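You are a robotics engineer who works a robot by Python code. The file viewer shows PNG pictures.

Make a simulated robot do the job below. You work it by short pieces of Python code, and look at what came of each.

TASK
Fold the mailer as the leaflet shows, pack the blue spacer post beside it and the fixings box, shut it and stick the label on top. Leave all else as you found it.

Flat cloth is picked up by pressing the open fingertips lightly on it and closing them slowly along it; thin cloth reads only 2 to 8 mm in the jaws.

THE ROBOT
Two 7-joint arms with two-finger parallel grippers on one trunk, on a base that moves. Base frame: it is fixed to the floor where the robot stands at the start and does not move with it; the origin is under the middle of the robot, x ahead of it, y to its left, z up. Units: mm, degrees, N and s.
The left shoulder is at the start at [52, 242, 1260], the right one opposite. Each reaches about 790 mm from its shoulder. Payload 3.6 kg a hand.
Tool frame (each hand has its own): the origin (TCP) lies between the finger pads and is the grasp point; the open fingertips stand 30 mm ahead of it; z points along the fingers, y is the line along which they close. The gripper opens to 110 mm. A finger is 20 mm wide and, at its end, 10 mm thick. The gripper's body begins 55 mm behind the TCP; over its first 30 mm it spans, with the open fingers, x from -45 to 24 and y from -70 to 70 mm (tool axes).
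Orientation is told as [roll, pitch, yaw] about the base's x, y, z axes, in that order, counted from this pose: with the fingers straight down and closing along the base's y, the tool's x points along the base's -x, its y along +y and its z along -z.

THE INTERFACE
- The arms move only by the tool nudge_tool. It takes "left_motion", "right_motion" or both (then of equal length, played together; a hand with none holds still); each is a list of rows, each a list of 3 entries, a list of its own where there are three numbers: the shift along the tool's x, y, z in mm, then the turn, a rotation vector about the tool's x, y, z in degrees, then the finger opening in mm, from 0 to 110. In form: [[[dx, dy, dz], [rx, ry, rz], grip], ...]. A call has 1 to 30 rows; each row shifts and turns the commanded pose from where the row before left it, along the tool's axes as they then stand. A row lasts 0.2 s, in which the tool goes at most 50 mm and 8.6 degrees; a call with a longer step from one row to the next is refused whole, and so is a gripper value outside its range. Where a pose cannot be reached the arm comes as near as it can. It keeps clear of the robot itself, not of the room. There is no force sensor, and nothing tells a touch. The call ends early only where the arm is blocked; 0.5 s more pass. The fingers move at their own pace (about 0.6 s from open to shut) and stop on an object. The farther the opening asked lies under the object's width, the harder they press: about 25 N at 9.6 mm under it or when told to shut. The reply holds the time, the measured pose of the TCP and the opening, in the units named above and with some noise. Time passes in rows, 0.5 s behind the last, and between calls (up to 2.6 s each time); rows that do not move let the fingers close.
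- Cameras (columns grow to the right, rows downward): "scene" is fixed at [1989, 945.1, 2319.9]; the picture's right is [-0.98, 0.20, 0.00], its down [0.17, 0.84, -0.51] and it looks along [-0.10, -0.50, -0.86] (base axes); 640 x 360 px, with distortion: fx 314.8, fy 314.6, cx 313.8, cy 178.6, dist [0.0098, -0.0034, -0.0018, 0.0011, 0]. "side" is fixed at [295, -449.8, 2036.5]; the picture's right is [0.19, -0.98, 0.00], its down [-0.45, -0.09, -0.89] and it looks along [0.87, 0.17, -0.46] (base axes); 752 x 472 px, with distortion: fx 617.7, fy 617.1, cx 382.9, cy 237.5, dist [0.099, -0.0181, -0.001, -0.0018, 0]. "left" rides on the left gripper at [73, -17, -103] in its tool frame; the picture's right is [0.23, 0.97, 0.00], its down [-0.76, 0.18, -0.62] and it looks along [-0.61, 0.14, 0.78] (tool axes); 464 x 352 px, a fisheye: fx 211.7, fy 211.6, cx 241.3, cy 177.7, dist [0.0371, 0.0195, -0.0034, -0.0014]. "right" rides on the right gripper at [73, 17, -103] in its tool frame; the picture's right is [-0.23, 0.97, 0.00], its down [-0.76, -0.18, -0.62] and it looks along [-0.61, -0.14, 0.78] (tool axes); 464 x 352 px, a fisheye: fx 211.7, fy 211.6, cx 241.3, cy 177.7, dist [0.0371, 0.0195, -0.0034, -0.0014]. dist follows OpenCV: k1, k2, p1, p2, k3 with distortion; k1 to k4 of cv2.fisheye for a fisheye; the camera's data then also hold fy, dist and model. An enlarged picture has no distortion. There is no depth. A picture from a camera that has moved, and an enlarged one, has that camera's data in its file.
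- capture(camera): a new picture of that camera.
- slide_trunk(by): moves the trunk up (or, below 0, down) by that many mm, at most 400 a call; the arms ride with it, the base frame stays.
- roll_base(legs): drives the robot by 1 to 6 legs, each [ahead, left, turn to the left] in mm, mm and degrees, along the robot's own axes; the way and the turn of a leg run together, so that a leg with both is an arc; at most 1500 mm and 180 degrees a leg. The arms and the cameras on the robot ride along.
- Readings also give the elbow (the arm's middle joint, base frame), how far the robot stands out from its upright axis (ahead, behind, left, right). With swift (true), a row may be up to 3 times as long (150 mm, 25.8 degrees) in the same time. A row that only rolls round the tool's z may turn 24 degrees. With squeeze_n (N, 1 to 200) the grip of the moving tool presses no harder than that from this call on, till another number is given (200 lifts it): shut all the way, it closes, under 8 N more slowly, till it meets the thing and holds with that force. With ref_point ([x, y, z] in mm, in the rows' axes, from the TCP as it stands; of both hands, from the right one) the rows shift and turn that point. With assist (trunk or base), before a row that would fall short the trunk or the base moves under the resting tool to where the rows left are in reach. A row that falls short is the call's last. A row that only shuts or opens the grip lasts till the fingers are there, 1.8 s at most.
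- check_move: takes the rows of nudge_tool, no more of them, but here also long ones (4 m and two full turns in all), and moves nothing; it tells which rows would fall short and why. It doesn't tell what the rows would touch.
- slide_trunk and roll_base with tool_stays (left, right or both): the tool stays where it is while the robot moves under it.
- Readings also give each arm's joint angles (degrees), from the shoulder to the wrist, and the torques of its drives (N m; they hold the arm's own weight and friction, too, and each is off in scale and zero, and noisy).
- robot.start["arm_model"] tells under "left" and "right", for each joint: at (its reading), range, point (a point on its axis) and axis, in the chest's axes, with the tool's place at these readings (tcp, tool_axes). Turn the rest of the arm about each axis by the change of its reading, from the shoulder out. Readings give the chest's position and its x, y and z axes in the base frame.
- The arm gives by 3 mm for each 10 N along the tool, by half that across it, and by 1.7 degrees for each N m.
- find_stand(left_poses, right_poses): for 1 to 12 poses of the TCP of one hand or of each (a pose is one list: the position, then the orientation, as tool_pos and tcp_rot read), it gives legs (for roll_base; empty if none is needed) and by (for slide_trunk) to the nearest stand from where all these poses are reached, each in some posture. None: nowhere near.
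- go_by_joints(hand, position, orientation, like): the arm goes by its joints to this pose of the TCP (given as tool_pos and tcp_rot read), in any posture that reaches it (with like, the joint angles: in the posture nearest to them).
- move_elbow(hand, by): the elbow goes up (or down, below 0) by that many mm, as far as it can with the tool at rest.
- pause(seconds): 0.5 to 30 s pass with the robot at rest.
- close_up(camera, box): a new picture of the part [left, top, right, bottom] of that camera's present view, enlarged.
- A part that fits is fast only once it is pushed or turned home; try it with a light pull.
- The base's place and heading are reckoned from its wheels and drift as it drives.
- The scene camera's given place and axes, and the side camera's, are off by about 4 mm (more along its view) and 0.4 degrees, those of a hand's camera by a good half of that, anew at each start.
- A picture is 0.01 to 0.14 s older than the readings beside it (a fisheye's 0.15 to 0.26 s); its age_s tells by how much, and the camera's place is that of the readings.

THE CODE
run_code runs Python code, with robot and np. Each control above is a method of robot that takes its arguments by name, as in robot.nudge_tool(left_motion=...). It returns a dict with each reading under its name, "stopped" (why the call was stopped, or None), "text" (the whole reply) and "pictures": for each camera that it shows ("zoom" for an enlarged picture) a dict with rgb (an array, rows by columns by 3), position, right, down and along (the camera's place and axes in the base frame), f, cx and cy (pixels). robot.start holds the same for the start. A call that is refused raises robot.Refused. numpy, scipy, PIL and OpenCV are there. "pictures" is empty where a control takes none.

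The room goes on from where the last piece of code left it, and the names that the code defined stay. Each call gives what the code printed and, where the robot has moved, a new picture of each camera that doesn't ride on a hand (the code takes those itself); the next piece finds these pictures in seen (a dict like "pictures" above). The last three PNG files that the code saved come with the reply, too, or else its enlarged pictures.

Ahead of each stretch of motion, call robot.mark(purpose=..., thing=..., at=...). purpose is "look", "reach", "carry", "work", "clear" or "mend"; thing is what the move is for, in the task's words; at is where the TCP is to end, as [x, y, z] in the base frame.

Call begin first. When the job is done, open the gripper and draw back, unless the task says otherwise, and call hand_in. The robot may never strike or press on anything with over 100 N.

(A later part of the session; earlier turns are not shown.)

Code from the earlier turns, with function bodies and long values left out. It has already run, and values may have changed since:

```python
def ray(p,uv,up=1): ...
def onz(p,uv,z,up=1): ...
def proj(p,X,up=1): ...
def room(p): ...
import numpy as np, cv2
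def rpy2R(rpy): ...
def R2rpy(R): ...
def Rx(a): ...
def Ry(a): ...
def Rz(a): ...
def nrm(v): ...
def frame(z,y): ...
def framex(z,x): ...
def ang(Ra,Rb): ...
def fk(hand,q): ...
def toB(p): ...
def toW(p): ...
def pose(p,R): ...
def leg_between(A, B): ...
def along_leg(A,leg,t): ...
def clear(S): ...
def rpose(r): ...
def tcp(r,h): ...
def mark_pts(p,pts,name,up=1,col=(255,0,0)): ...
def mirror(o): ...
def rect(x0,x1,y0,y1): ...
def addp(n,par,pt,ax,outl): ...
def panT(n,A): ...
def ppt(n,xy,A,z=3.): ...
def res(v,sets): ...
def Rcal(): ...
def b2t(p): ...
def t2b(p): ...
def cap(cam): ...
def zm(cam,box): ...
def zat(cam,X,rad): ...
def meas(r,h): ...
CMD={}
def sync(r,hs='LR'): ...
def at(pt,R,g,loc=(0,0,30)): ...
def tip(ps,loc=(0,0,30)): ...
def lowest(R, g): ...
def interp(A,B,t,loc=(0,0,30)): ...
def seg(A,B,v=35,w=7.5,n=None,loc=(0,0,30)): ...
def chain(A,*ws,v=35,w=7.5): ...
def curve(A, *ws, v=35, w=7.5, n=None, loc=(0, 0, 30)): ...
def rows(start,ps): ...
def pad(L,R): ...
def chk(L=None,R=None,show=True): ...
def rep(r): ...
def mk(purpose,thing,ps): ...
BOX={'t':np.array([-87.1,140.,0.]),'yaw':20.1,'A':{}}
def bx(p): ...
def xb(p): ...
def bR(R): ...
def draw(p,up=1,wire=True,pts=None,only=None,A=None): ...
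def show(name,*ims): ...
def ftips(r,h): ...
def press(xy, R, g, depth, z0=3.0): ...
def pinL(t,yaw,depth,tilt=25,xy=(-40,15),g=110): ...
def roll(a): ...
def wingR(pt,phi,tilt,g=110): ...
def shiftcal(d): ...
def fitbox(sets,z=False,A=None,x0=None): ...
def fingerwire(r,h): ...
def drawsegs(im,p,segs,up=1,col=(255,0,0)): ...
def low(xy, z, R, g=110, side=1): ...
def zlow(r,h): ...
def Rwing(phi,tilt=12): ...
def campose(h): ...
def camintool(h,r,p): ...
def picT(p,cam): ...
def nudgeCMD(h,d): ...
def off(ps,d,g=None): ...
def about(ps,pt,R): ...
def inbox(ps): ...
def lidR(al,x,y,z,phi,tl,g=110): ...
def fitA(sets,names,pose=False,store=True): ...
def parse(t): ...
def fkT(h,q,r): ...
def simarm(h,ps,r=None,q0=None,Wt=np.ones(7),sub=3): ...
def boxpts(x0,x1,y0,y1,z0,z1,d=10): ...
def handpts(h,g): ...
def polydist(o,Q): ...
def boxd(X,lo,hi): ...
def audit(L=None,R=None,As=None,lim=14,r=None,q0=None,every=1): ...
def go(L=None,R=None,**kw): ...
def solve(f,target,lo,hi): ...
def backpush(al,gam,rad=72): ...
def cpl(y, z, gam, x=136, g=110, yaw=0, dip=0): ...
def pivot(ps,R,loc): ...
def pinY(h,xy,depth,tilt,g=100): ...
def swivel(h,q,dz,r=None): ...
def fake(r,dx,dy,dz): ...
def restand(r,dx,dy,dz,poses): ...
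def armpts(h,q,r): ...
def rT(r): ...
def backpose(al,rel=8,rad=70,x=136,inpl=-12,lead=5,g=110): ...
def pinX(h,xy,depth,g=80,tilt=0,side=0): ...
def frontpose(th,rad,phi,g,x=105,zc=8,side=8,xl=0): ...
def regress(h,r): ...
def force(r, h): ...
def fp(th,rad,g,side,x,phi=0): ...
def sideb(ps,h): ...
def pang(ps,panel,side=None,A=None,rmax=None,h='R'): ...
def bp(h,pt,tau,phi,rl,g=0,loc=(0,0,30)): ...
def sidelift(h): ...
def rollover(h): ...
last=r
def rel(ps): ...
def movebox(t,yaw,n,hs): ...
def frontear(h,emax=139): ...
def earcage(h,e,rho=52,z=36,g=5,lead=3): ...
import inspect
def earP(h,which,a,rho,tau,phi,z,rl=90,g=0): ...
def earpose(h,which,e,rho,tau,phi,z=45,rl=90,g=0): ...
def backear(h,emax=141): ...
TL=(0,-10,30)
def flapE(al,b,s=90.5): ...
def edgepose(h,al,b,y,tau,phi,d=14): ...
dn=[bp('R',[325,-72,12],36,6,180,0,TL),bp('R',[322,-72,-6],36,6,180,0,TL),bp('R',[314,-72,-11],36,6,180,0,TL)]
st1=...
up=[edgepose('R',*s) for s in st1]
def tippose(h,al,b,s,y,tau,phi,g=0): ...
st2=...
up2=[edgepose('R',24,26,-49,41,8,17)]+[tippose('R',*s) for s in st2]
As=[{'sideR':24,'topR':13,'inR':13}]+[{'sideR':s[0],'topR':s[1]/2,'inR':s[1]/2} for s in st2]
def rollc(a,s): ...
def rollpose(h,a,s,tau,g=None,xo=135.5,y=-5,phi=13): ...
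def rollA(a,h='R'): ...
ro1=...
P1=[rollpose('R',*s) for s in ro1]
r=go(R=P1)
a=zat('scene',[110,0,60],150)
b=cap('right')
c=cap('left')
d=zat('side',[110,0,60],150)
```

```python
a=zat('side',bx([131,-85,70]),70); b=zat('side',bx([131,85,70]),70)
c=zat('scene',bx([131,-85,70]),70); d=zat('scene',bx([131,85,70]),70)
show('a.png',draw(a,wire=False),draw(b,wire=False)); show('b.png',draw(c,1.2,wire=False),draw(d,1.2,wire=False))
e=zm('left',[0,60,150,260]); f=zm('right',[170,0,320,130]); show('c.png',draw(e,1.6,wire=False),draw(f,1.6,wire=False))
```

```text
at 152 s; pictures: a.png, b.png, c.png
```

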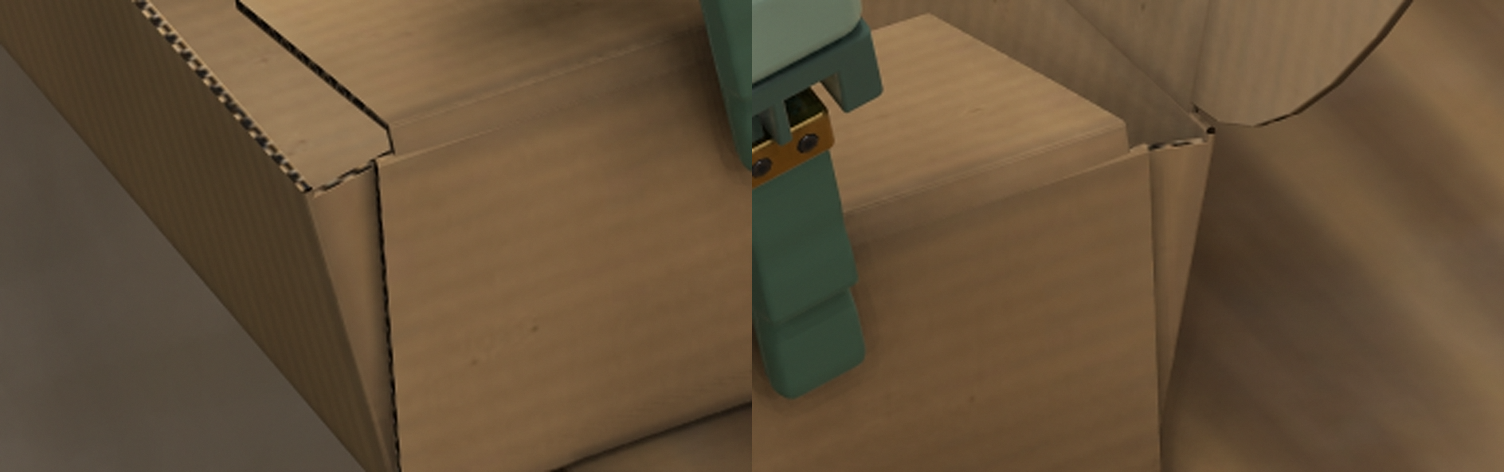

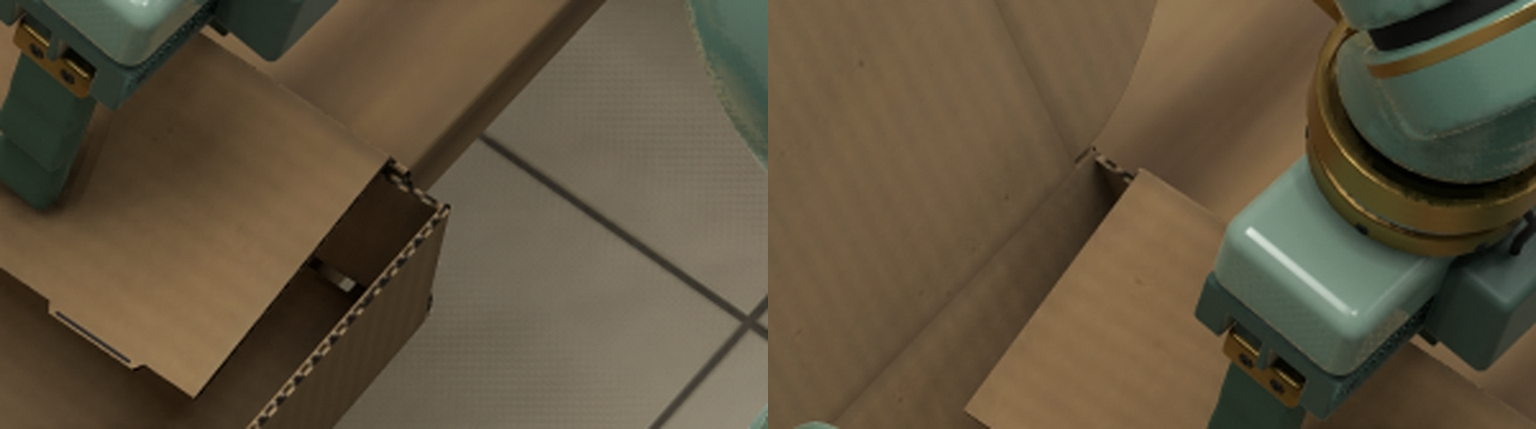

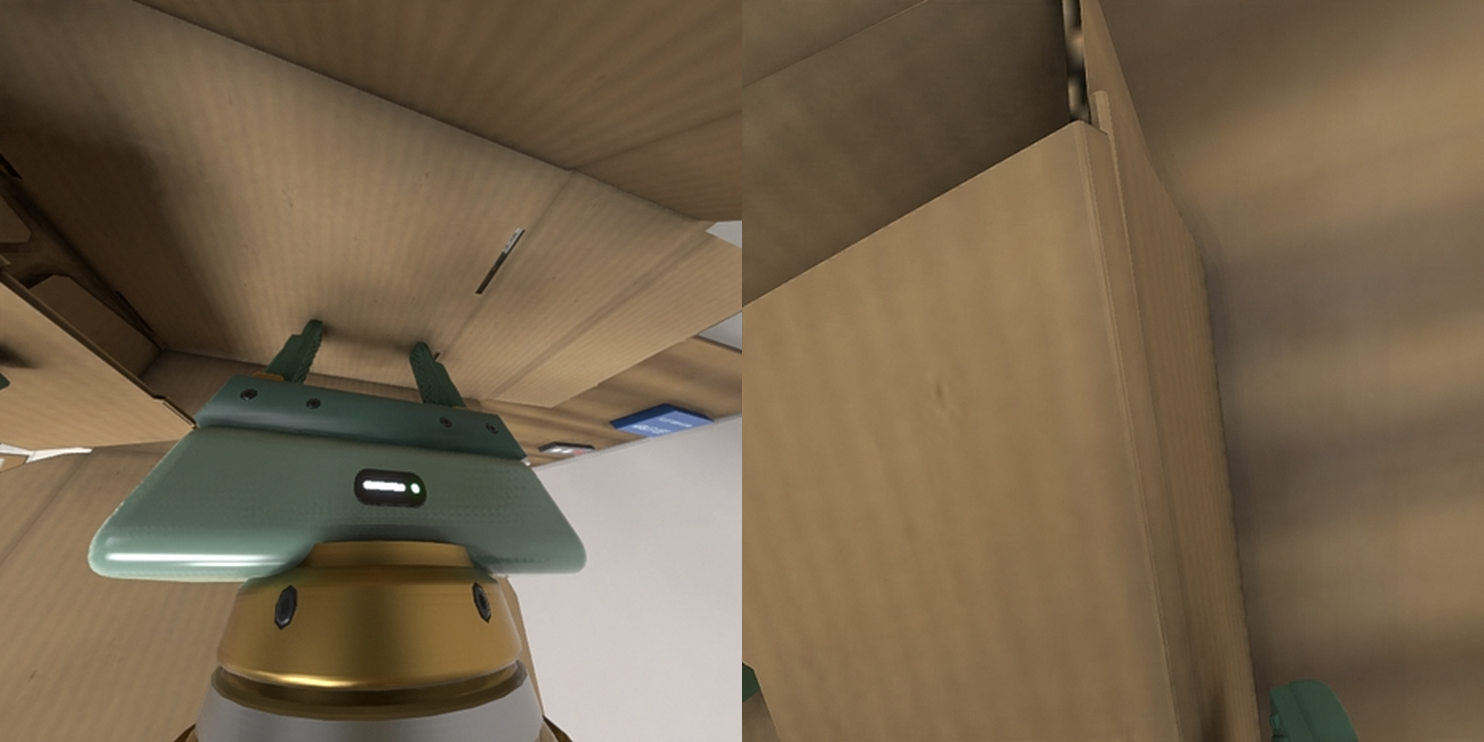

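```python
BOX['A'].update(rollA(186)); BOX['A'].update(front=80,back=78,earFR=93,earBR=92)
pl=cap('left'); ps_=zat('scene',bx([-150,0,50]),200)
show('a.png',draw(ps_,2,only=['front','back','earFL','earBL','sideL','inL','wingL','base']))
C0=earcage('L',0,z=104,g=26,lead=0); C1=earcage('L',0,z=36,g=22,lead=0)
Wl=at(bx([-85,-5,108]),bR(Rx(9)@roll(-35)),60)
print(C0[1].round(2),Wl[1].round(2))
pathL=curve(CMD['L'],off(CMD['L'],[0,-4,45],76),Wl,C0,v=32,w=8)
fold=[earcage('L',e,lead=min(3,e/10)) for e in np.linspace(0,137,21)[1:]]
allL=pathL+seg(C0,C1,v=25)+fold
As=[{}]*(len(allL)-20)+[{'earFL':e} for e in np.linspace(0,137,21)[1:]]
q=audit(L=allL,As=As)
S=simarm('L',allL,last)
for i,s in list(enumerate(S))[::2]: print(i,s[0].round(),s[1].round(),round(s[3],1))
```

```text
[[ 1.   0.  -0. ]
 [ 0.  -1.   0.2]
 [ 0.  -0.2 -1. ]] [[ 0.6 -0.8 -0. ]
 [-0.8 -0.6  0.2]
 [-0.1 -0.1 -1. ]]
36 rows; near: L fing-front 13@35, L fing-earFL 0@26, R fing-sideR 11@0, R fing-inR 0@0
  L q end [105, 23, -137, 116, -133, 58, -141] margin [65, 45, 10, 9, 11, 77, 31] min|j6| 57 maxdq 8 err 0.0 0.0 elb [-294. -109.  459.]
0 [  91.   22. -120.   93. -126.   67. -118.] [-284. -108.  397.] 0.0
2 [  96.   25. -117.  100. -126.   73. -107.] [-301. -111.  422.] 0.0
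4 [  98.   30. -114.  106. -127.   78.  -92.] [-323. -120.  434.] 0.0
6 [  97.   34. -112.  112. -131.   80.  -76.] [-344. -131.  430.] 0.0
8 [  95.   40. -111.  119. -136.   83.  -60.] [-372. -148.  423.] 0.0
10 [  93.   48. -110.  127. -141.   85.  -45.] [-406. -176.  415.] 0.0
12 [  90.   58. -111.  135. -147.   87.  -31.] [-442. -217.  408.] 0.0
14 [  84.   55. -112.  129. -151.   82.  -29.] [-433. -210.  386.] 0.0
16 [  83.   53. -114.  124. -151.   78.  -35.] [-425. -203.  379.] 0.0
18 [  87.   51. -117.  122. -148.   75.  -49.] [-418. -192.  389.] 0.0
20 [  90.   49. -120.  120. -145.   73.  -63.] [-408. -181.  399.] 0.0
22 [  92.   46. -122.  119. -142.   71.  -75.] [-397. -169.  408.] 0.0
24 [  95.   42. -124.  117. -140.   69.  -86.] [-384. -157.  416.] 0.0
26 [  97.   39. -127.  116. -137.   67.  -97.] [-369. -146.  424.] 0.0
28 [  99.   35. -129.  115. -136.   65. -108.] [-353. -135.  432.] 0.0
30 [ 101.   32. -131.  115. -134.   63. -118.] [-336. -126.  440.] 0.0
32 [ 102.   28. -133.  115. -133.   61. -127.] [-320. -118.  448.] 0.0
34 [ 104.   25. -136.  115. -133.   59. -136.] [-303. -112.  456.] 0.0
at 152 s; pictures: a.png
```

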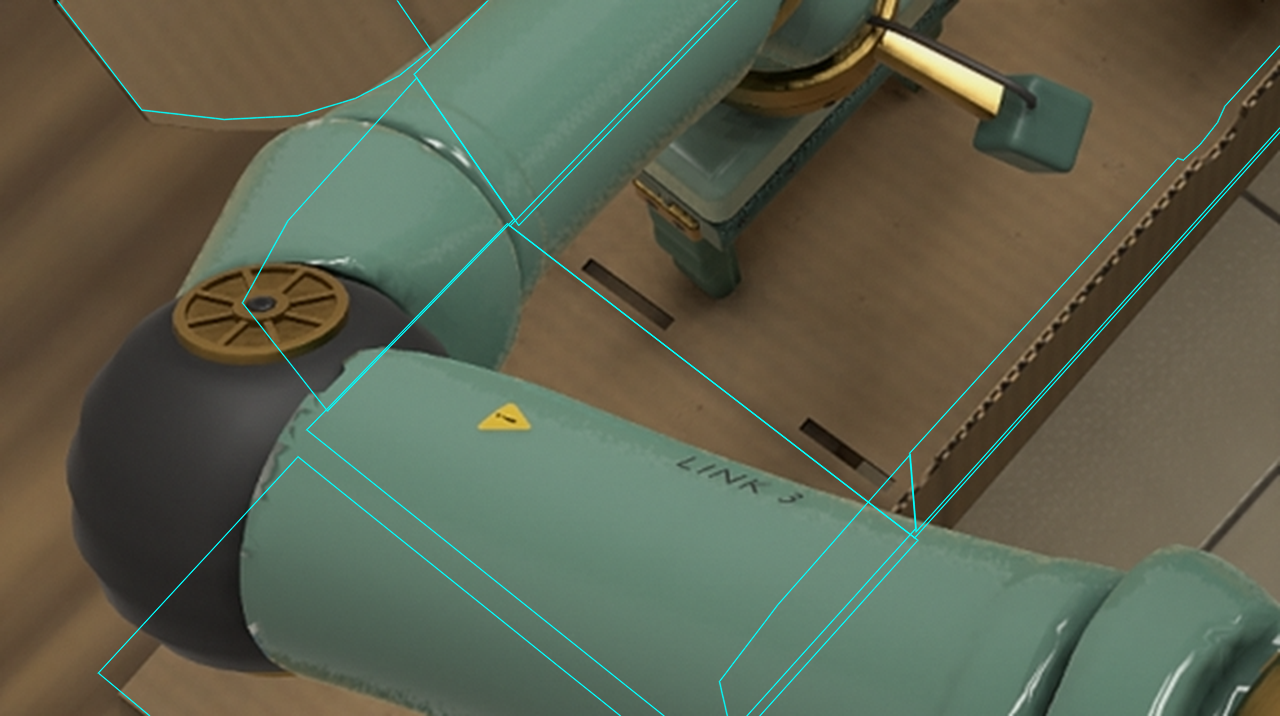

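```python
C0=earcage('L',0,z=100,g=30,lead=0)
pathL=curve(CMD['L'],off(CMD['L'],[0,-4,45],76),Wl,C0,v=32,w=8)
mk('reach','front left ear of the mailer',C1)
r=go(L=pathL)
print(force(r,'L'),force(r,'R'))
a=zat('scene',[0,0,50],260); b=cap('right'); c=cap('left'); d=zat('side',[0,0,50],260)
slots=[bx([127.7*s,y,3]) for s in(1,-1) for y in(-64,-28,28,64)]
show('a.png',draw(a),draw(d)); show('b.png',draw(c,2,pts=slots),draw(b,2))
```

```text
L tip [-174.5 -109.4  100.4] err [ 0.3 -0.2  0.4] rot [ 0.2 -0.1  0.1] w 30.7 elb [-442. -215.  406.] q [90, 58, -111, 135, -148, 87, -30]
R tip [115.8  -4.   74.7] err [-1.5  1.4  2.3] rot [-0.   0.2 -0.2] w 71.6 elb [ 379. -107.  458.] q [104, 21, -129, 106, -124, 50, 80]
[-1.   0.  -0.8] [-1.1  1.7 -4.7]
at 155 s; pictures: scene, side, a.png, b.png
```

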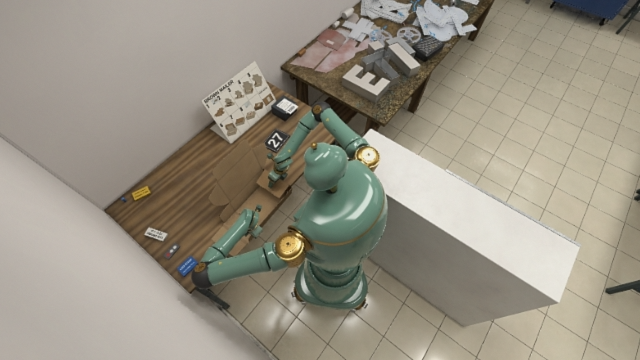

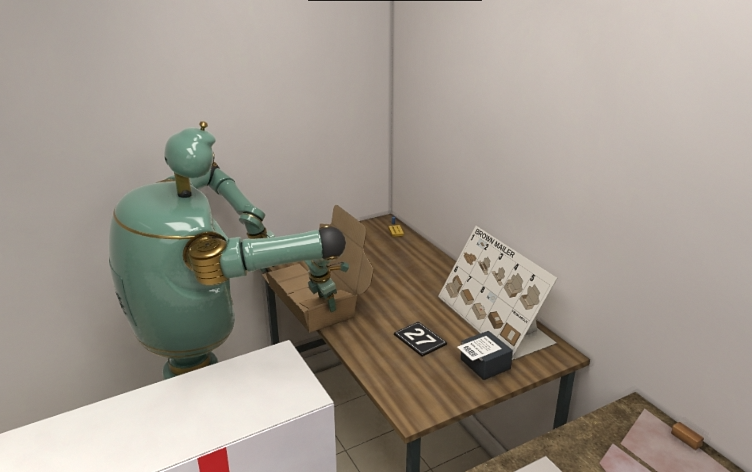

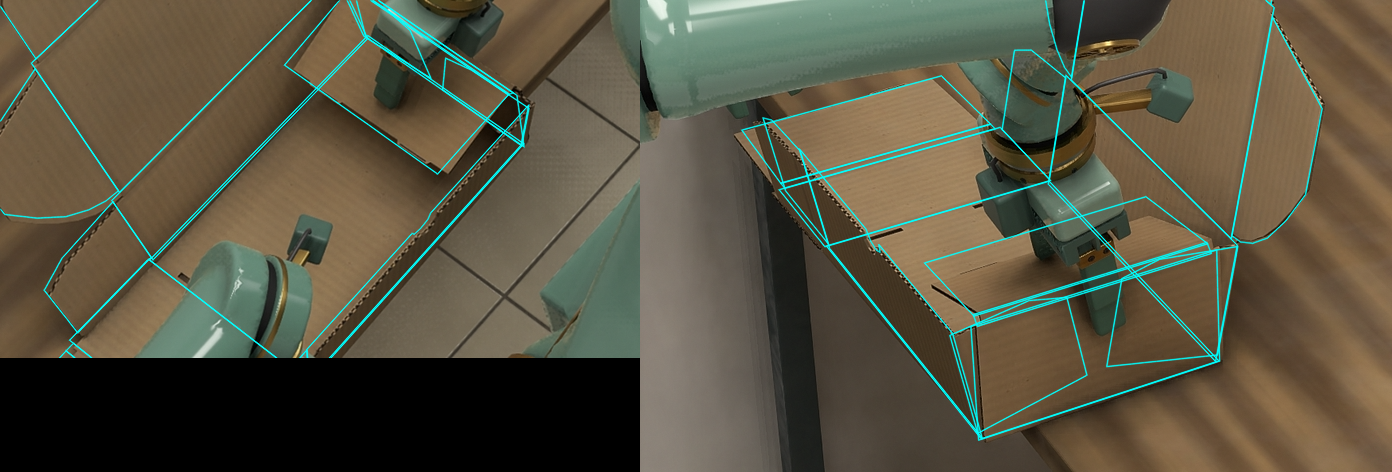

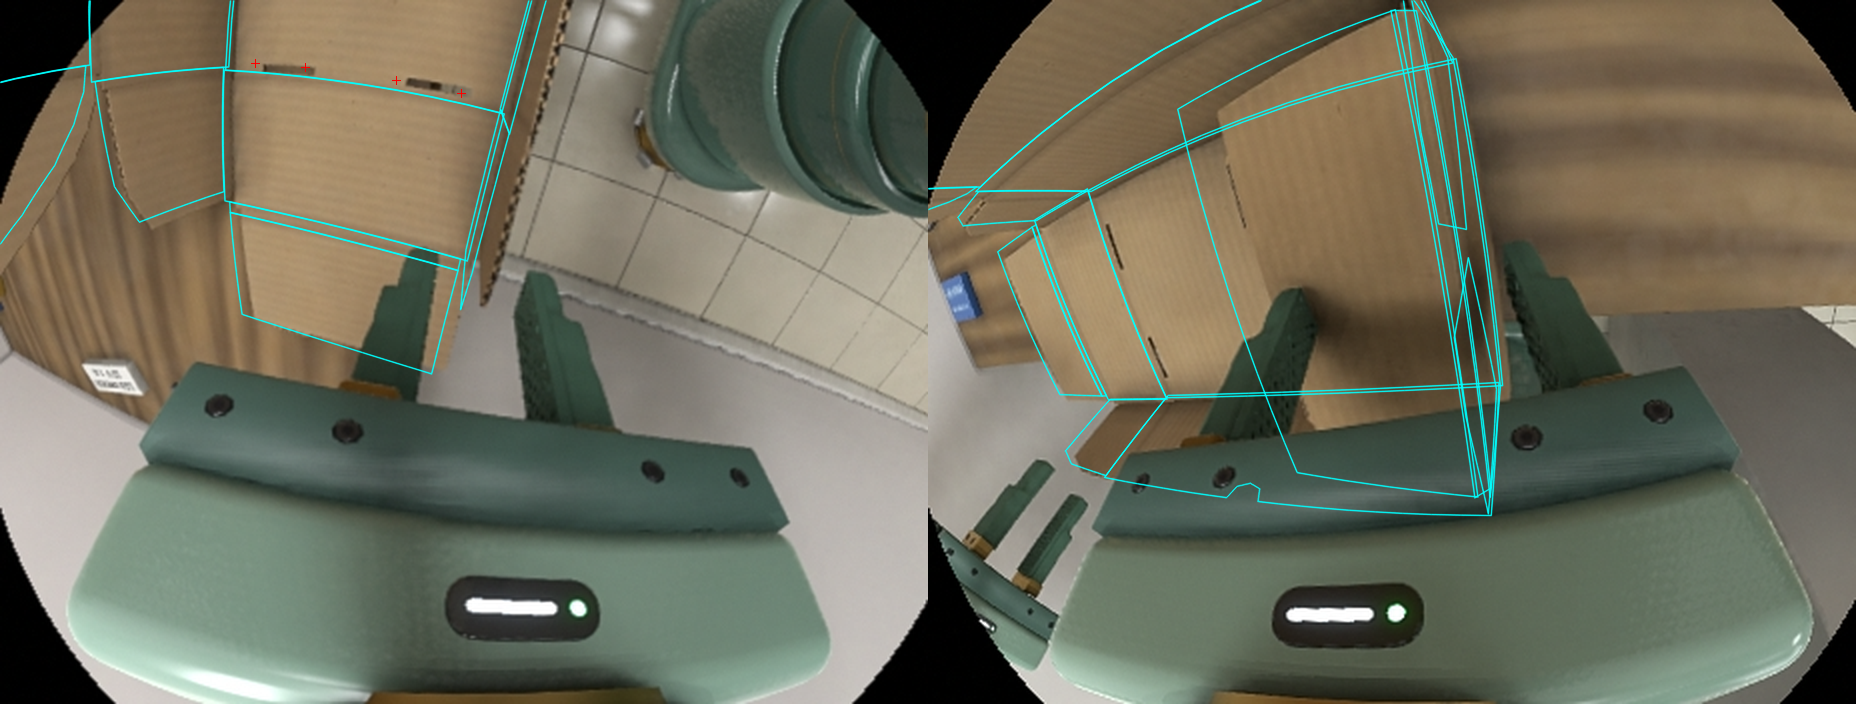

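```python
a=zat('side',bx([131,-85,70]),70); b=zat('side',bx([131,85,70]),70)
c=zat('scene',bx([131,-85,70]),70); d=zat('scene',bx([131,85,70]),70)
show('a.png',draw(a,wire=False),draw(b,wire=False)); show('b.png',draw(c,1.2,wire=False),draw(d,1.2,wire=False))
e=zm('left',[60,0,330,190]); f=zm('right',[170,0,320,130]); show('c.png',draw(e,2,wire=False,pts=slots),draw(f,1.6,wire=False))
```

```text
at 155 s; pictures: a.png, b.png, c.png
```

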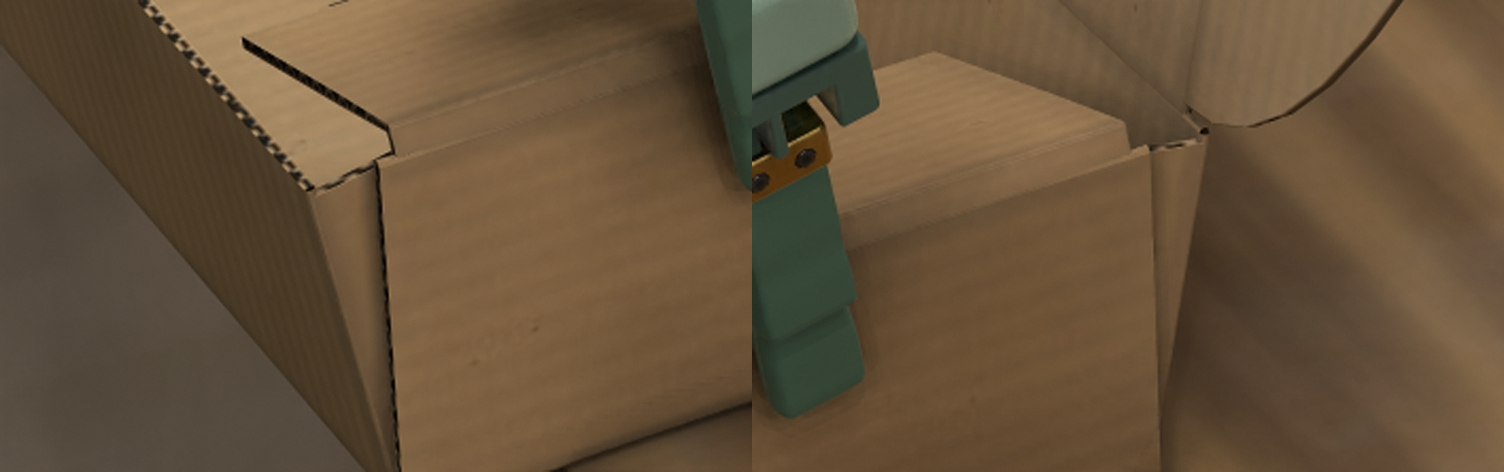

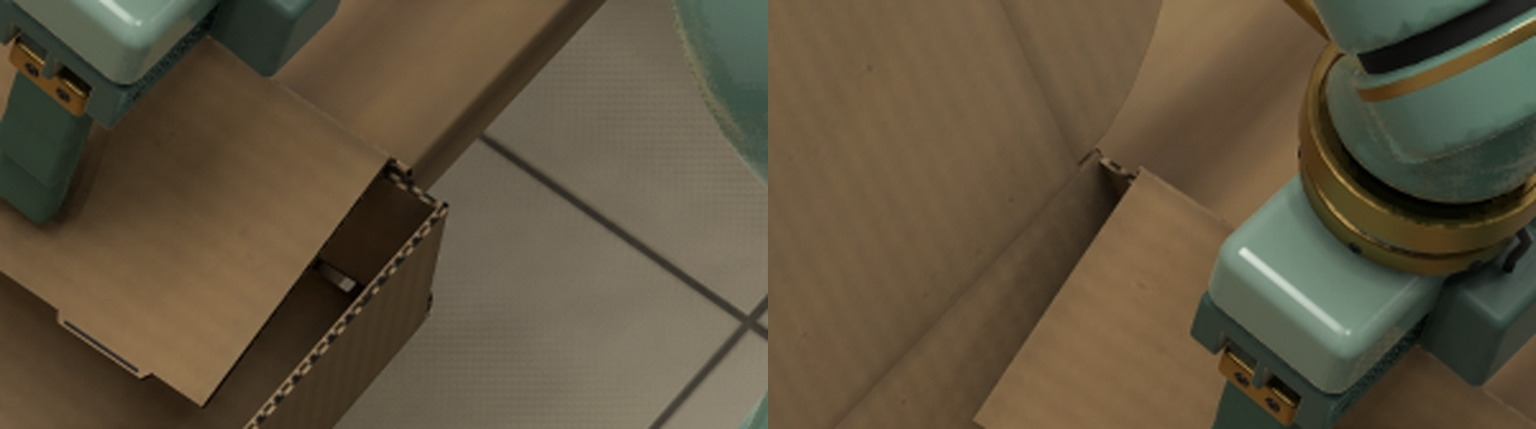

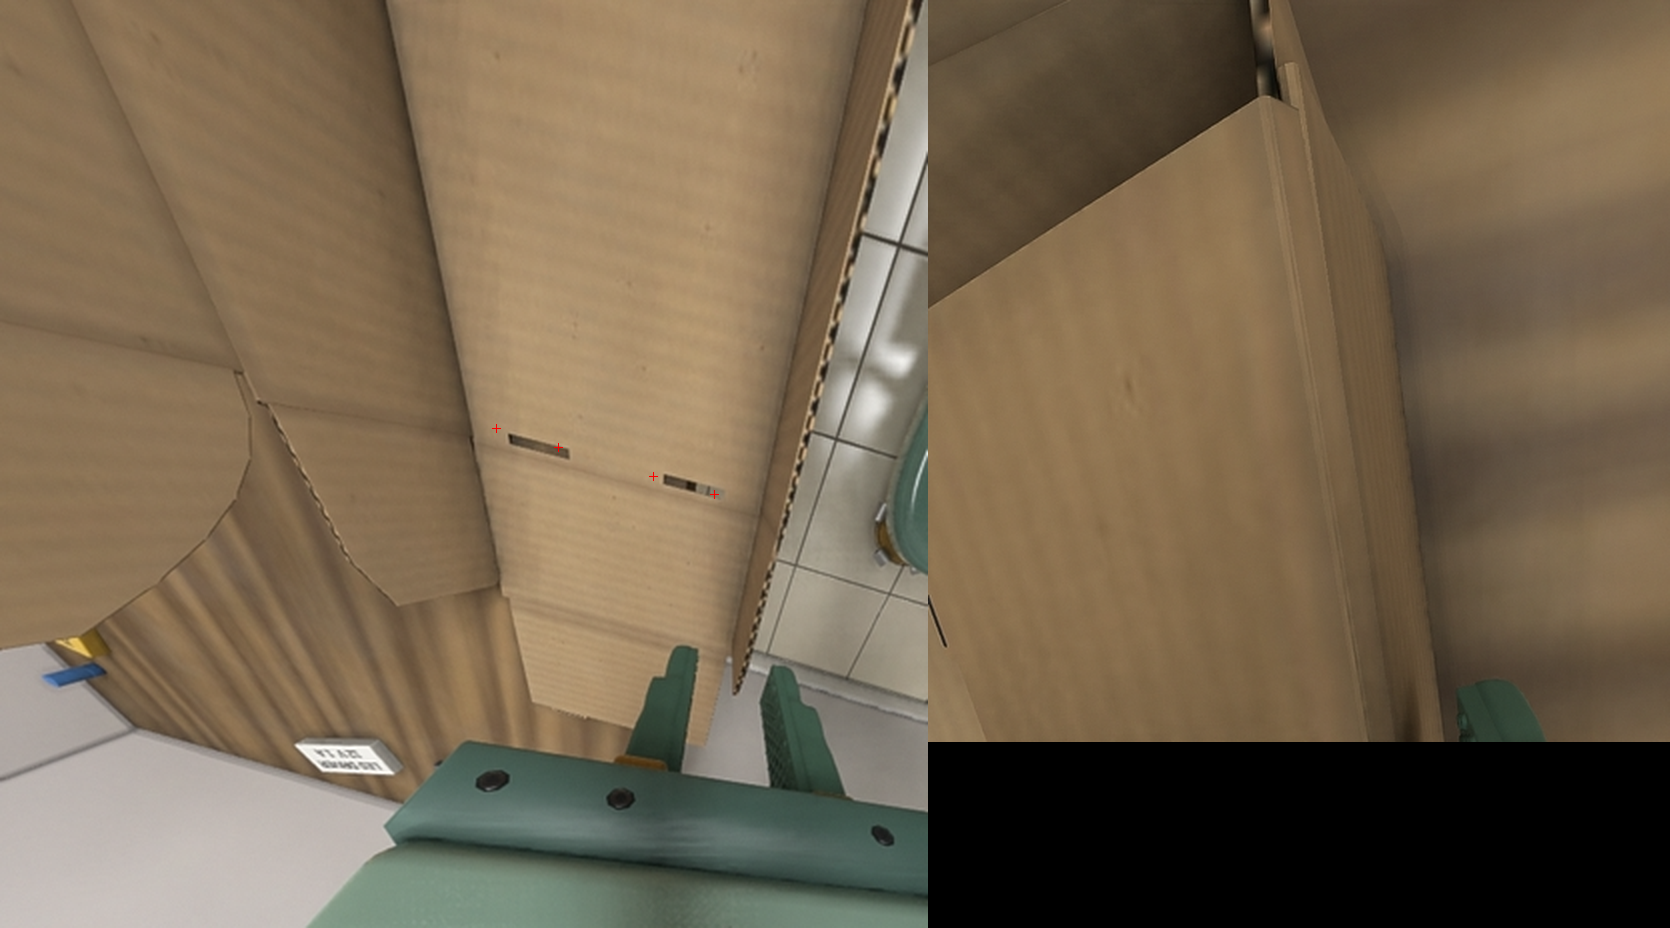

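```python
obL=[('base',(-127.7,64),(509,438)),('base',(-127.7,28),(570,454)),('base',(-127.7,-28),(664,479)),('base',(-127.7,-64),(726,494)),
('sideL',(-221.5,88.3),(501,596)),('inL',(-316,81.5),(533,704)),('inL',(-316,-81.5),(709,746))]
fitbox([(e,2,obL)],z=True); fitbox([(e,2,obL)])
ob2=obL+[('earFL',(-213.5,-157,1.5),(737,692)),('earBL',(-213.5,157,3),(398,604)),('earBL',(-213.5,91,3),(499,584)),('earBL',(-131,173.5,3),(268,403))]
fitA([(e,2,ob2)],['front','back','earBL'],pose=True,store=False)
# front wall top edge: intersect rays with planes of constant box x
for uv in [(912,20),(830,340),(775,560),(748,660)]:
    o,d=ray(e,np.array(uv)/2) if len(inspect.signature(ray).parameters)==2 else ray(e,uv,2)
    t=(86.5-o[2])/d[2]; print(uv,(o+t*d).round(1))
```

```text
fit [ 6.3 -3.9  2.8 -1.6] res mm [-0.1  0.5 -0.7 -0.2 -0.1 -1.  -0.5 -0.6  2.5 -0.7  0.4 -0.7 -1.7  3.4]
fit [ 6.6 -4.9  2.7] res mm [-0.7  0.  -0.8 -0.5  0.3 -1.1  0.2 -0.6  2.  -0.3 -0.   0.2 -1.4  4.4]
fit {'front': 80.5, 'back': 81.1, 'earBL': -1.8, 'x': 7.0, 'y': -5.0, 'yaw': 2.7} res [-0.5 -0.6 -0.6 -1.1  0.5 -1.6  0.5 -1.1  2.1 -0.7  0.2 -0.  -1.1  4.2 -0.4  2.5 -0.4  2.5 -0.8  0.5 -0.2 -0.4]
(912, 20) [ -26.1 -109.6   86.5]
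(830, 340) [ -70.6 -111.1   86.5]
(775, 560) [-128.4 -113.6   86.5]
(748, 660) [-171.4 -114.5   86.5]
at 155 s; pictures: none, as the robot has not moved
```

```python
BOX['t']=np.array([6.6,-4.7,0]); BOX['yaw']=2.4; BOX['A'].update(front=80.5,back=80); BOX['A'].update(rollA(197))
pr=zm('right',[0,40,220,260]); ps_=zat('scene',bx([0,0,50]),260); sd=zat('side',[0,0,50],260)
slots=[bx([127.7*s,y,3]) for s in(1,-1) for y in(-64,-28,28,64)]
show('a.png',draw(pr,2,pts=slots),draw(e,2,pts=slots)); show('b.png',draw(ps_,2,pts=slots)); show('c.png',draw(sd,2,pts=slots))
```

```text
at 155 s; pictures: a.png, b.png, c.png
```

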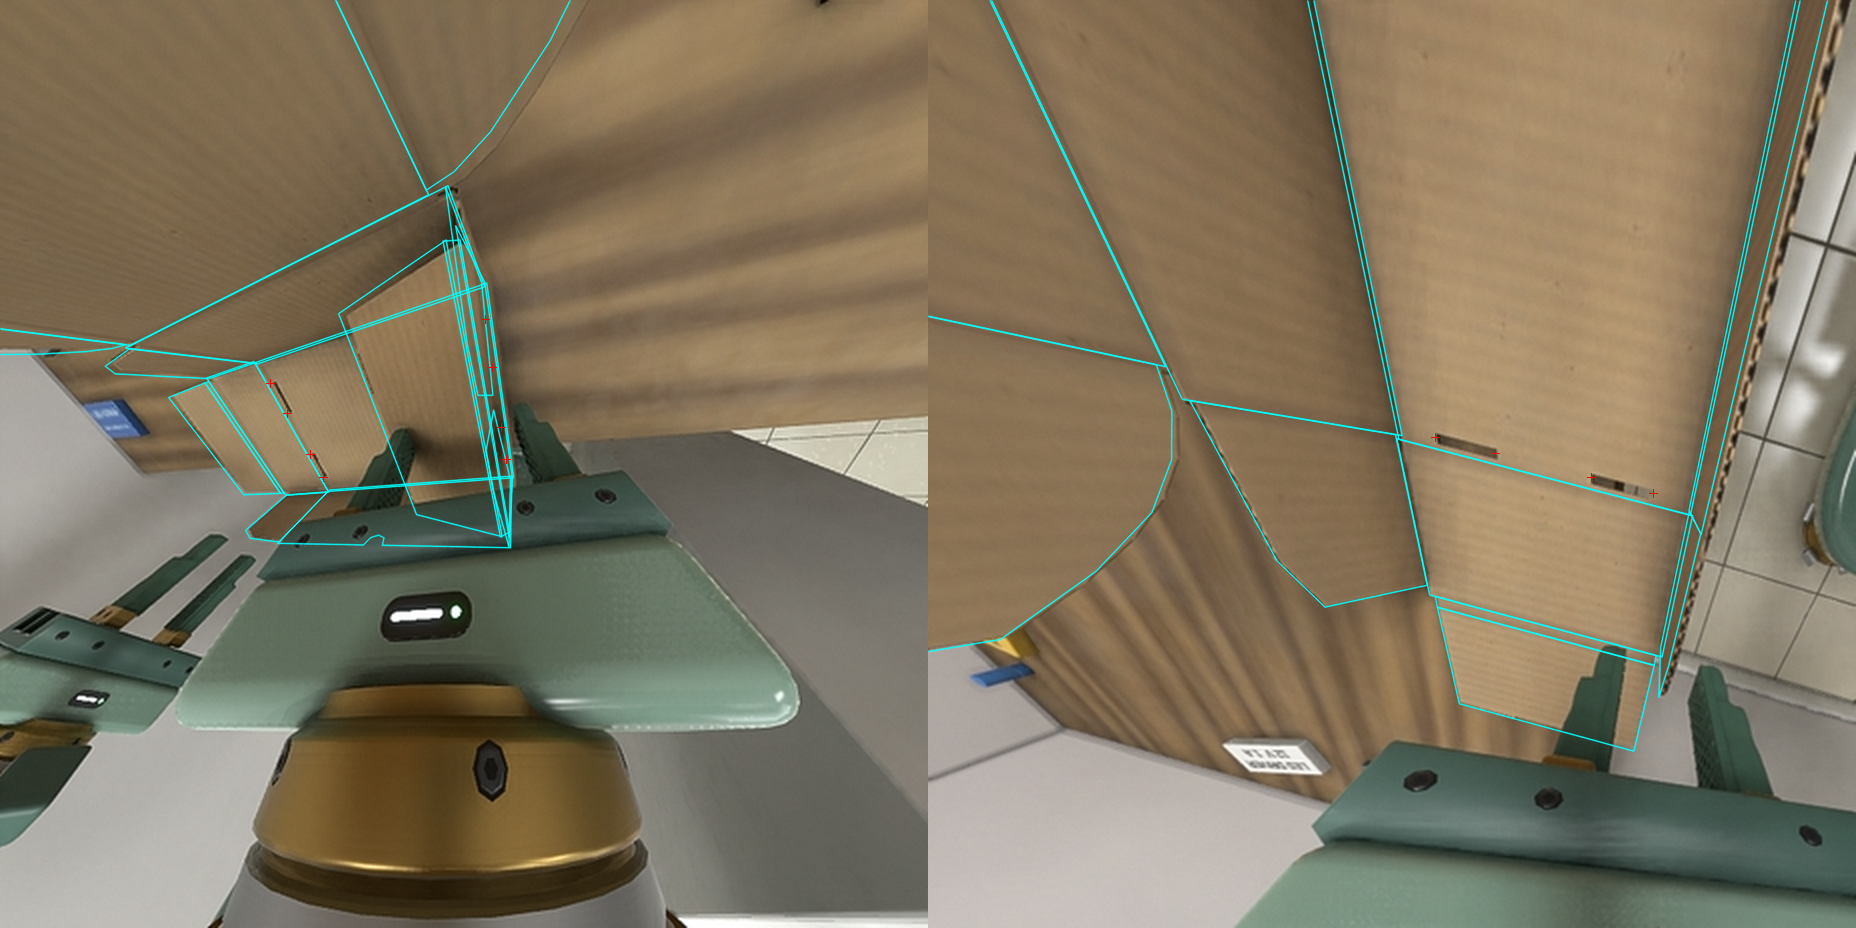

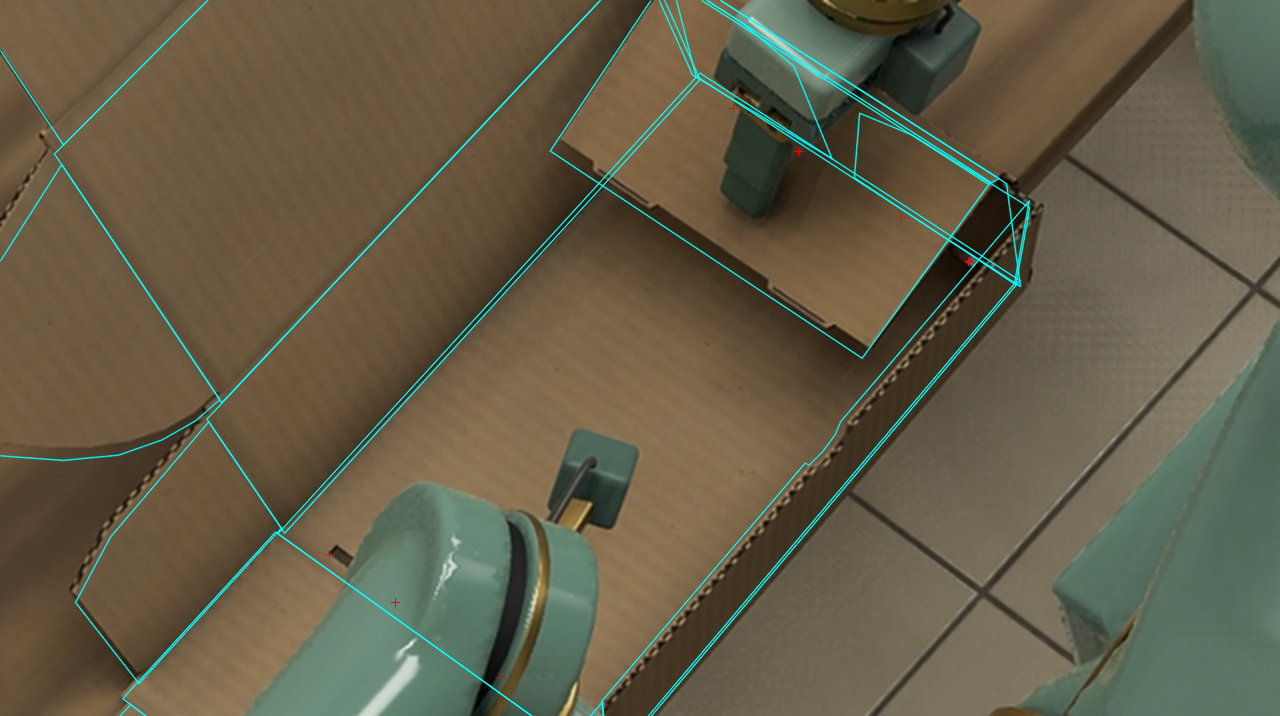

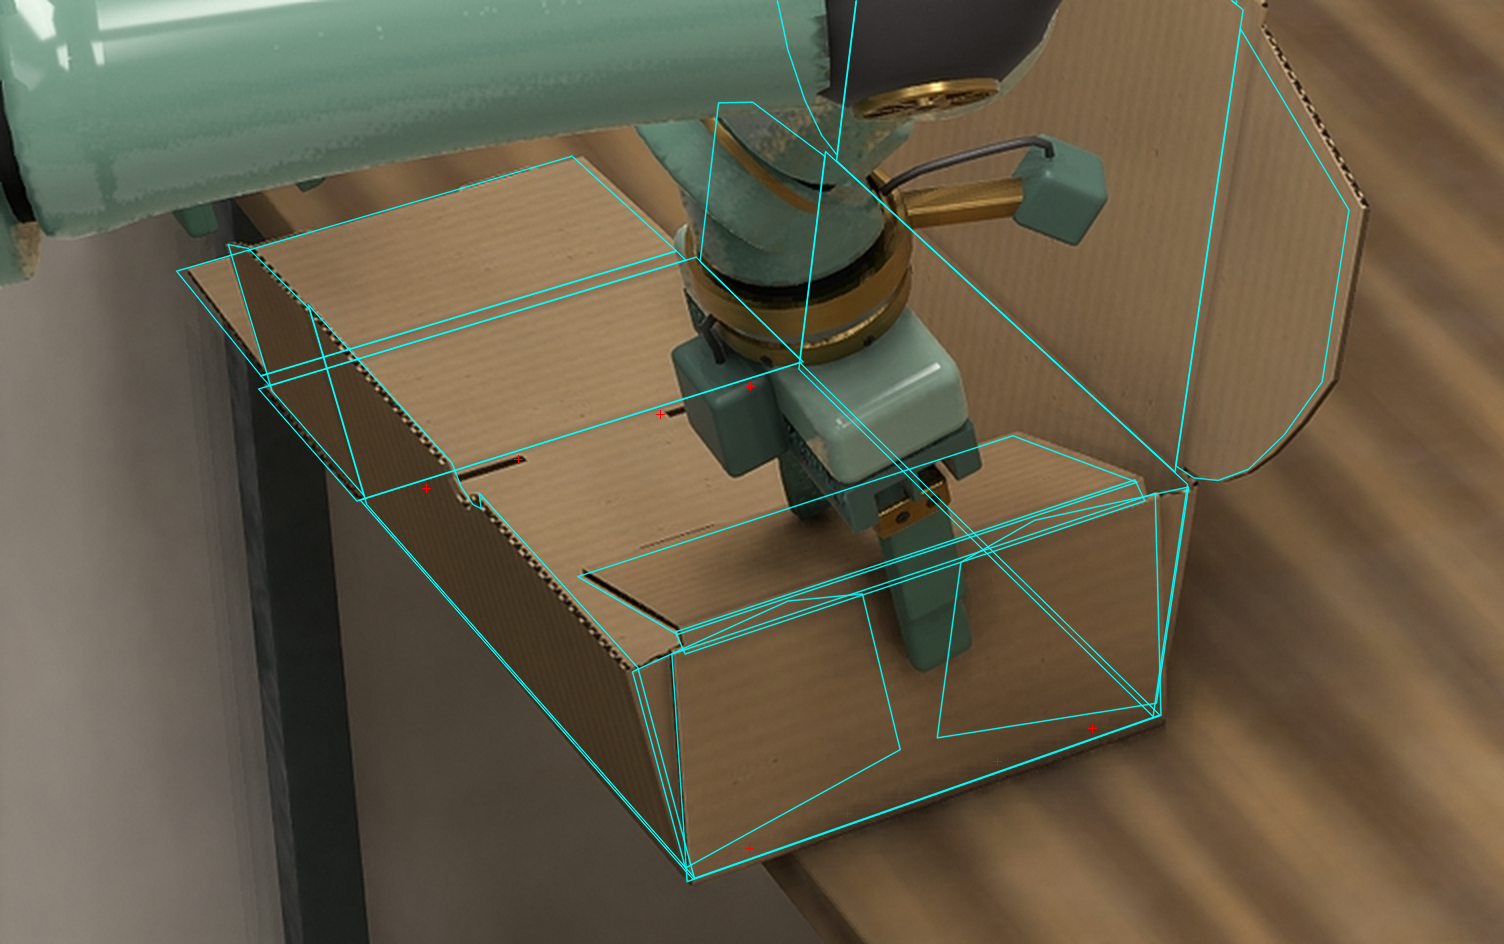

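```python
BOX['t']=np.array([8.,-5.,0]); BOX['yaw']=2.1; BOX['A'].update(front=79.5,back=79.5)
C0b=earcage('L',0,z=88,g=28,lead=0); C1=earcage('L',0,z=38,g=16,lead=0)
dn=curve(CMD['L'],C0b,C1,v=22)
pin=[off(C1,[0,0,0],0)]
upr=[]
for f_ in np.linspace(79.5,90,5)[1:]:
    BOX['A']['front']=f_; upr.append(earcage('L',0,z=38,g=0,lead=0))
audit(L=dn+pin+upr,As=[{'front':79.5}]*(len(dn)+1)+[{'front':f_} for f_ in np.linspace(79.5,90,5)[1:]])
mk('reach','front left ear of the mailer',C1)
r=go(L=dn+pin)
print(force(r,'L'),force(r,'R'))
mk('work','front wall of the mailer',upr[-1])
r=go(L=upr)
print(force(r,'L'),force(r,'R'))
a=zat('scene',[0,0,50],260); b=cap('right'); c=cap('left'); d=zat('side',[0,0,50],260)
show('a.png',draw(a),draw(d)); show('b.png',draw(c,2,pts=slots),draw(b,2))
a=zat('side',bx([131,-85,70]),70); b=zat('side',bx([131,85,70]),70); show('c.png',draw(a,wire=False),draw(b,wire=False))
```

```text
8 rows; near: L fing-earFL 0@3, R fing-sideR 10@0, R fing-inR 0@0
  L q end [83, 51, -111, 119, -137, 80, -36] margin [84, 74, 34, 10, 9, 78, 136] min|j6| 79 maxdq 4 err 0.0 0.0 elb [-418. -193.  379.]
L tip [-172.1 -102.9   40.6] err [-0.6  2.7  1.7] rot [-0.1  0.1 -0.2] w 2.2 elb [-426. -205.  373.] q [81, 54, -112, 128, -155, 81, -25]
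R tip [116.1  -4.6  73.5] err [-1.3  0.9  1.1] rot [-0.1 -0.  -0. ] w 71.6 elb [ 379. -107.  458.] q [104, 21, -129, 106, -123, 50, 80]
[0.4 0.3 0.3] [-1.5  1.3 -2.7]
L tip [-171.7  -98.3   41.8] err [0.1 0.2 2.3] rot [0.3 0.2 0.1] w 2.2 elb [-419. -193.  376.] q [83, 51, -110, 120, -138, 81, -36]
R tip [116.   -4.7  73.2] err [-1.4  0.7  0.8] rot [-0.1 -0.  -0. ] w 71.6 elb [ 379. -107.  458.] q [104, 20, -129, 106, -123, 50, 80]
[-1.4 -1.2 -0. ] [-0.2  0.9 -0.9]
at 159 s; pictures: scene, side, a.png, b.png, c.png
```

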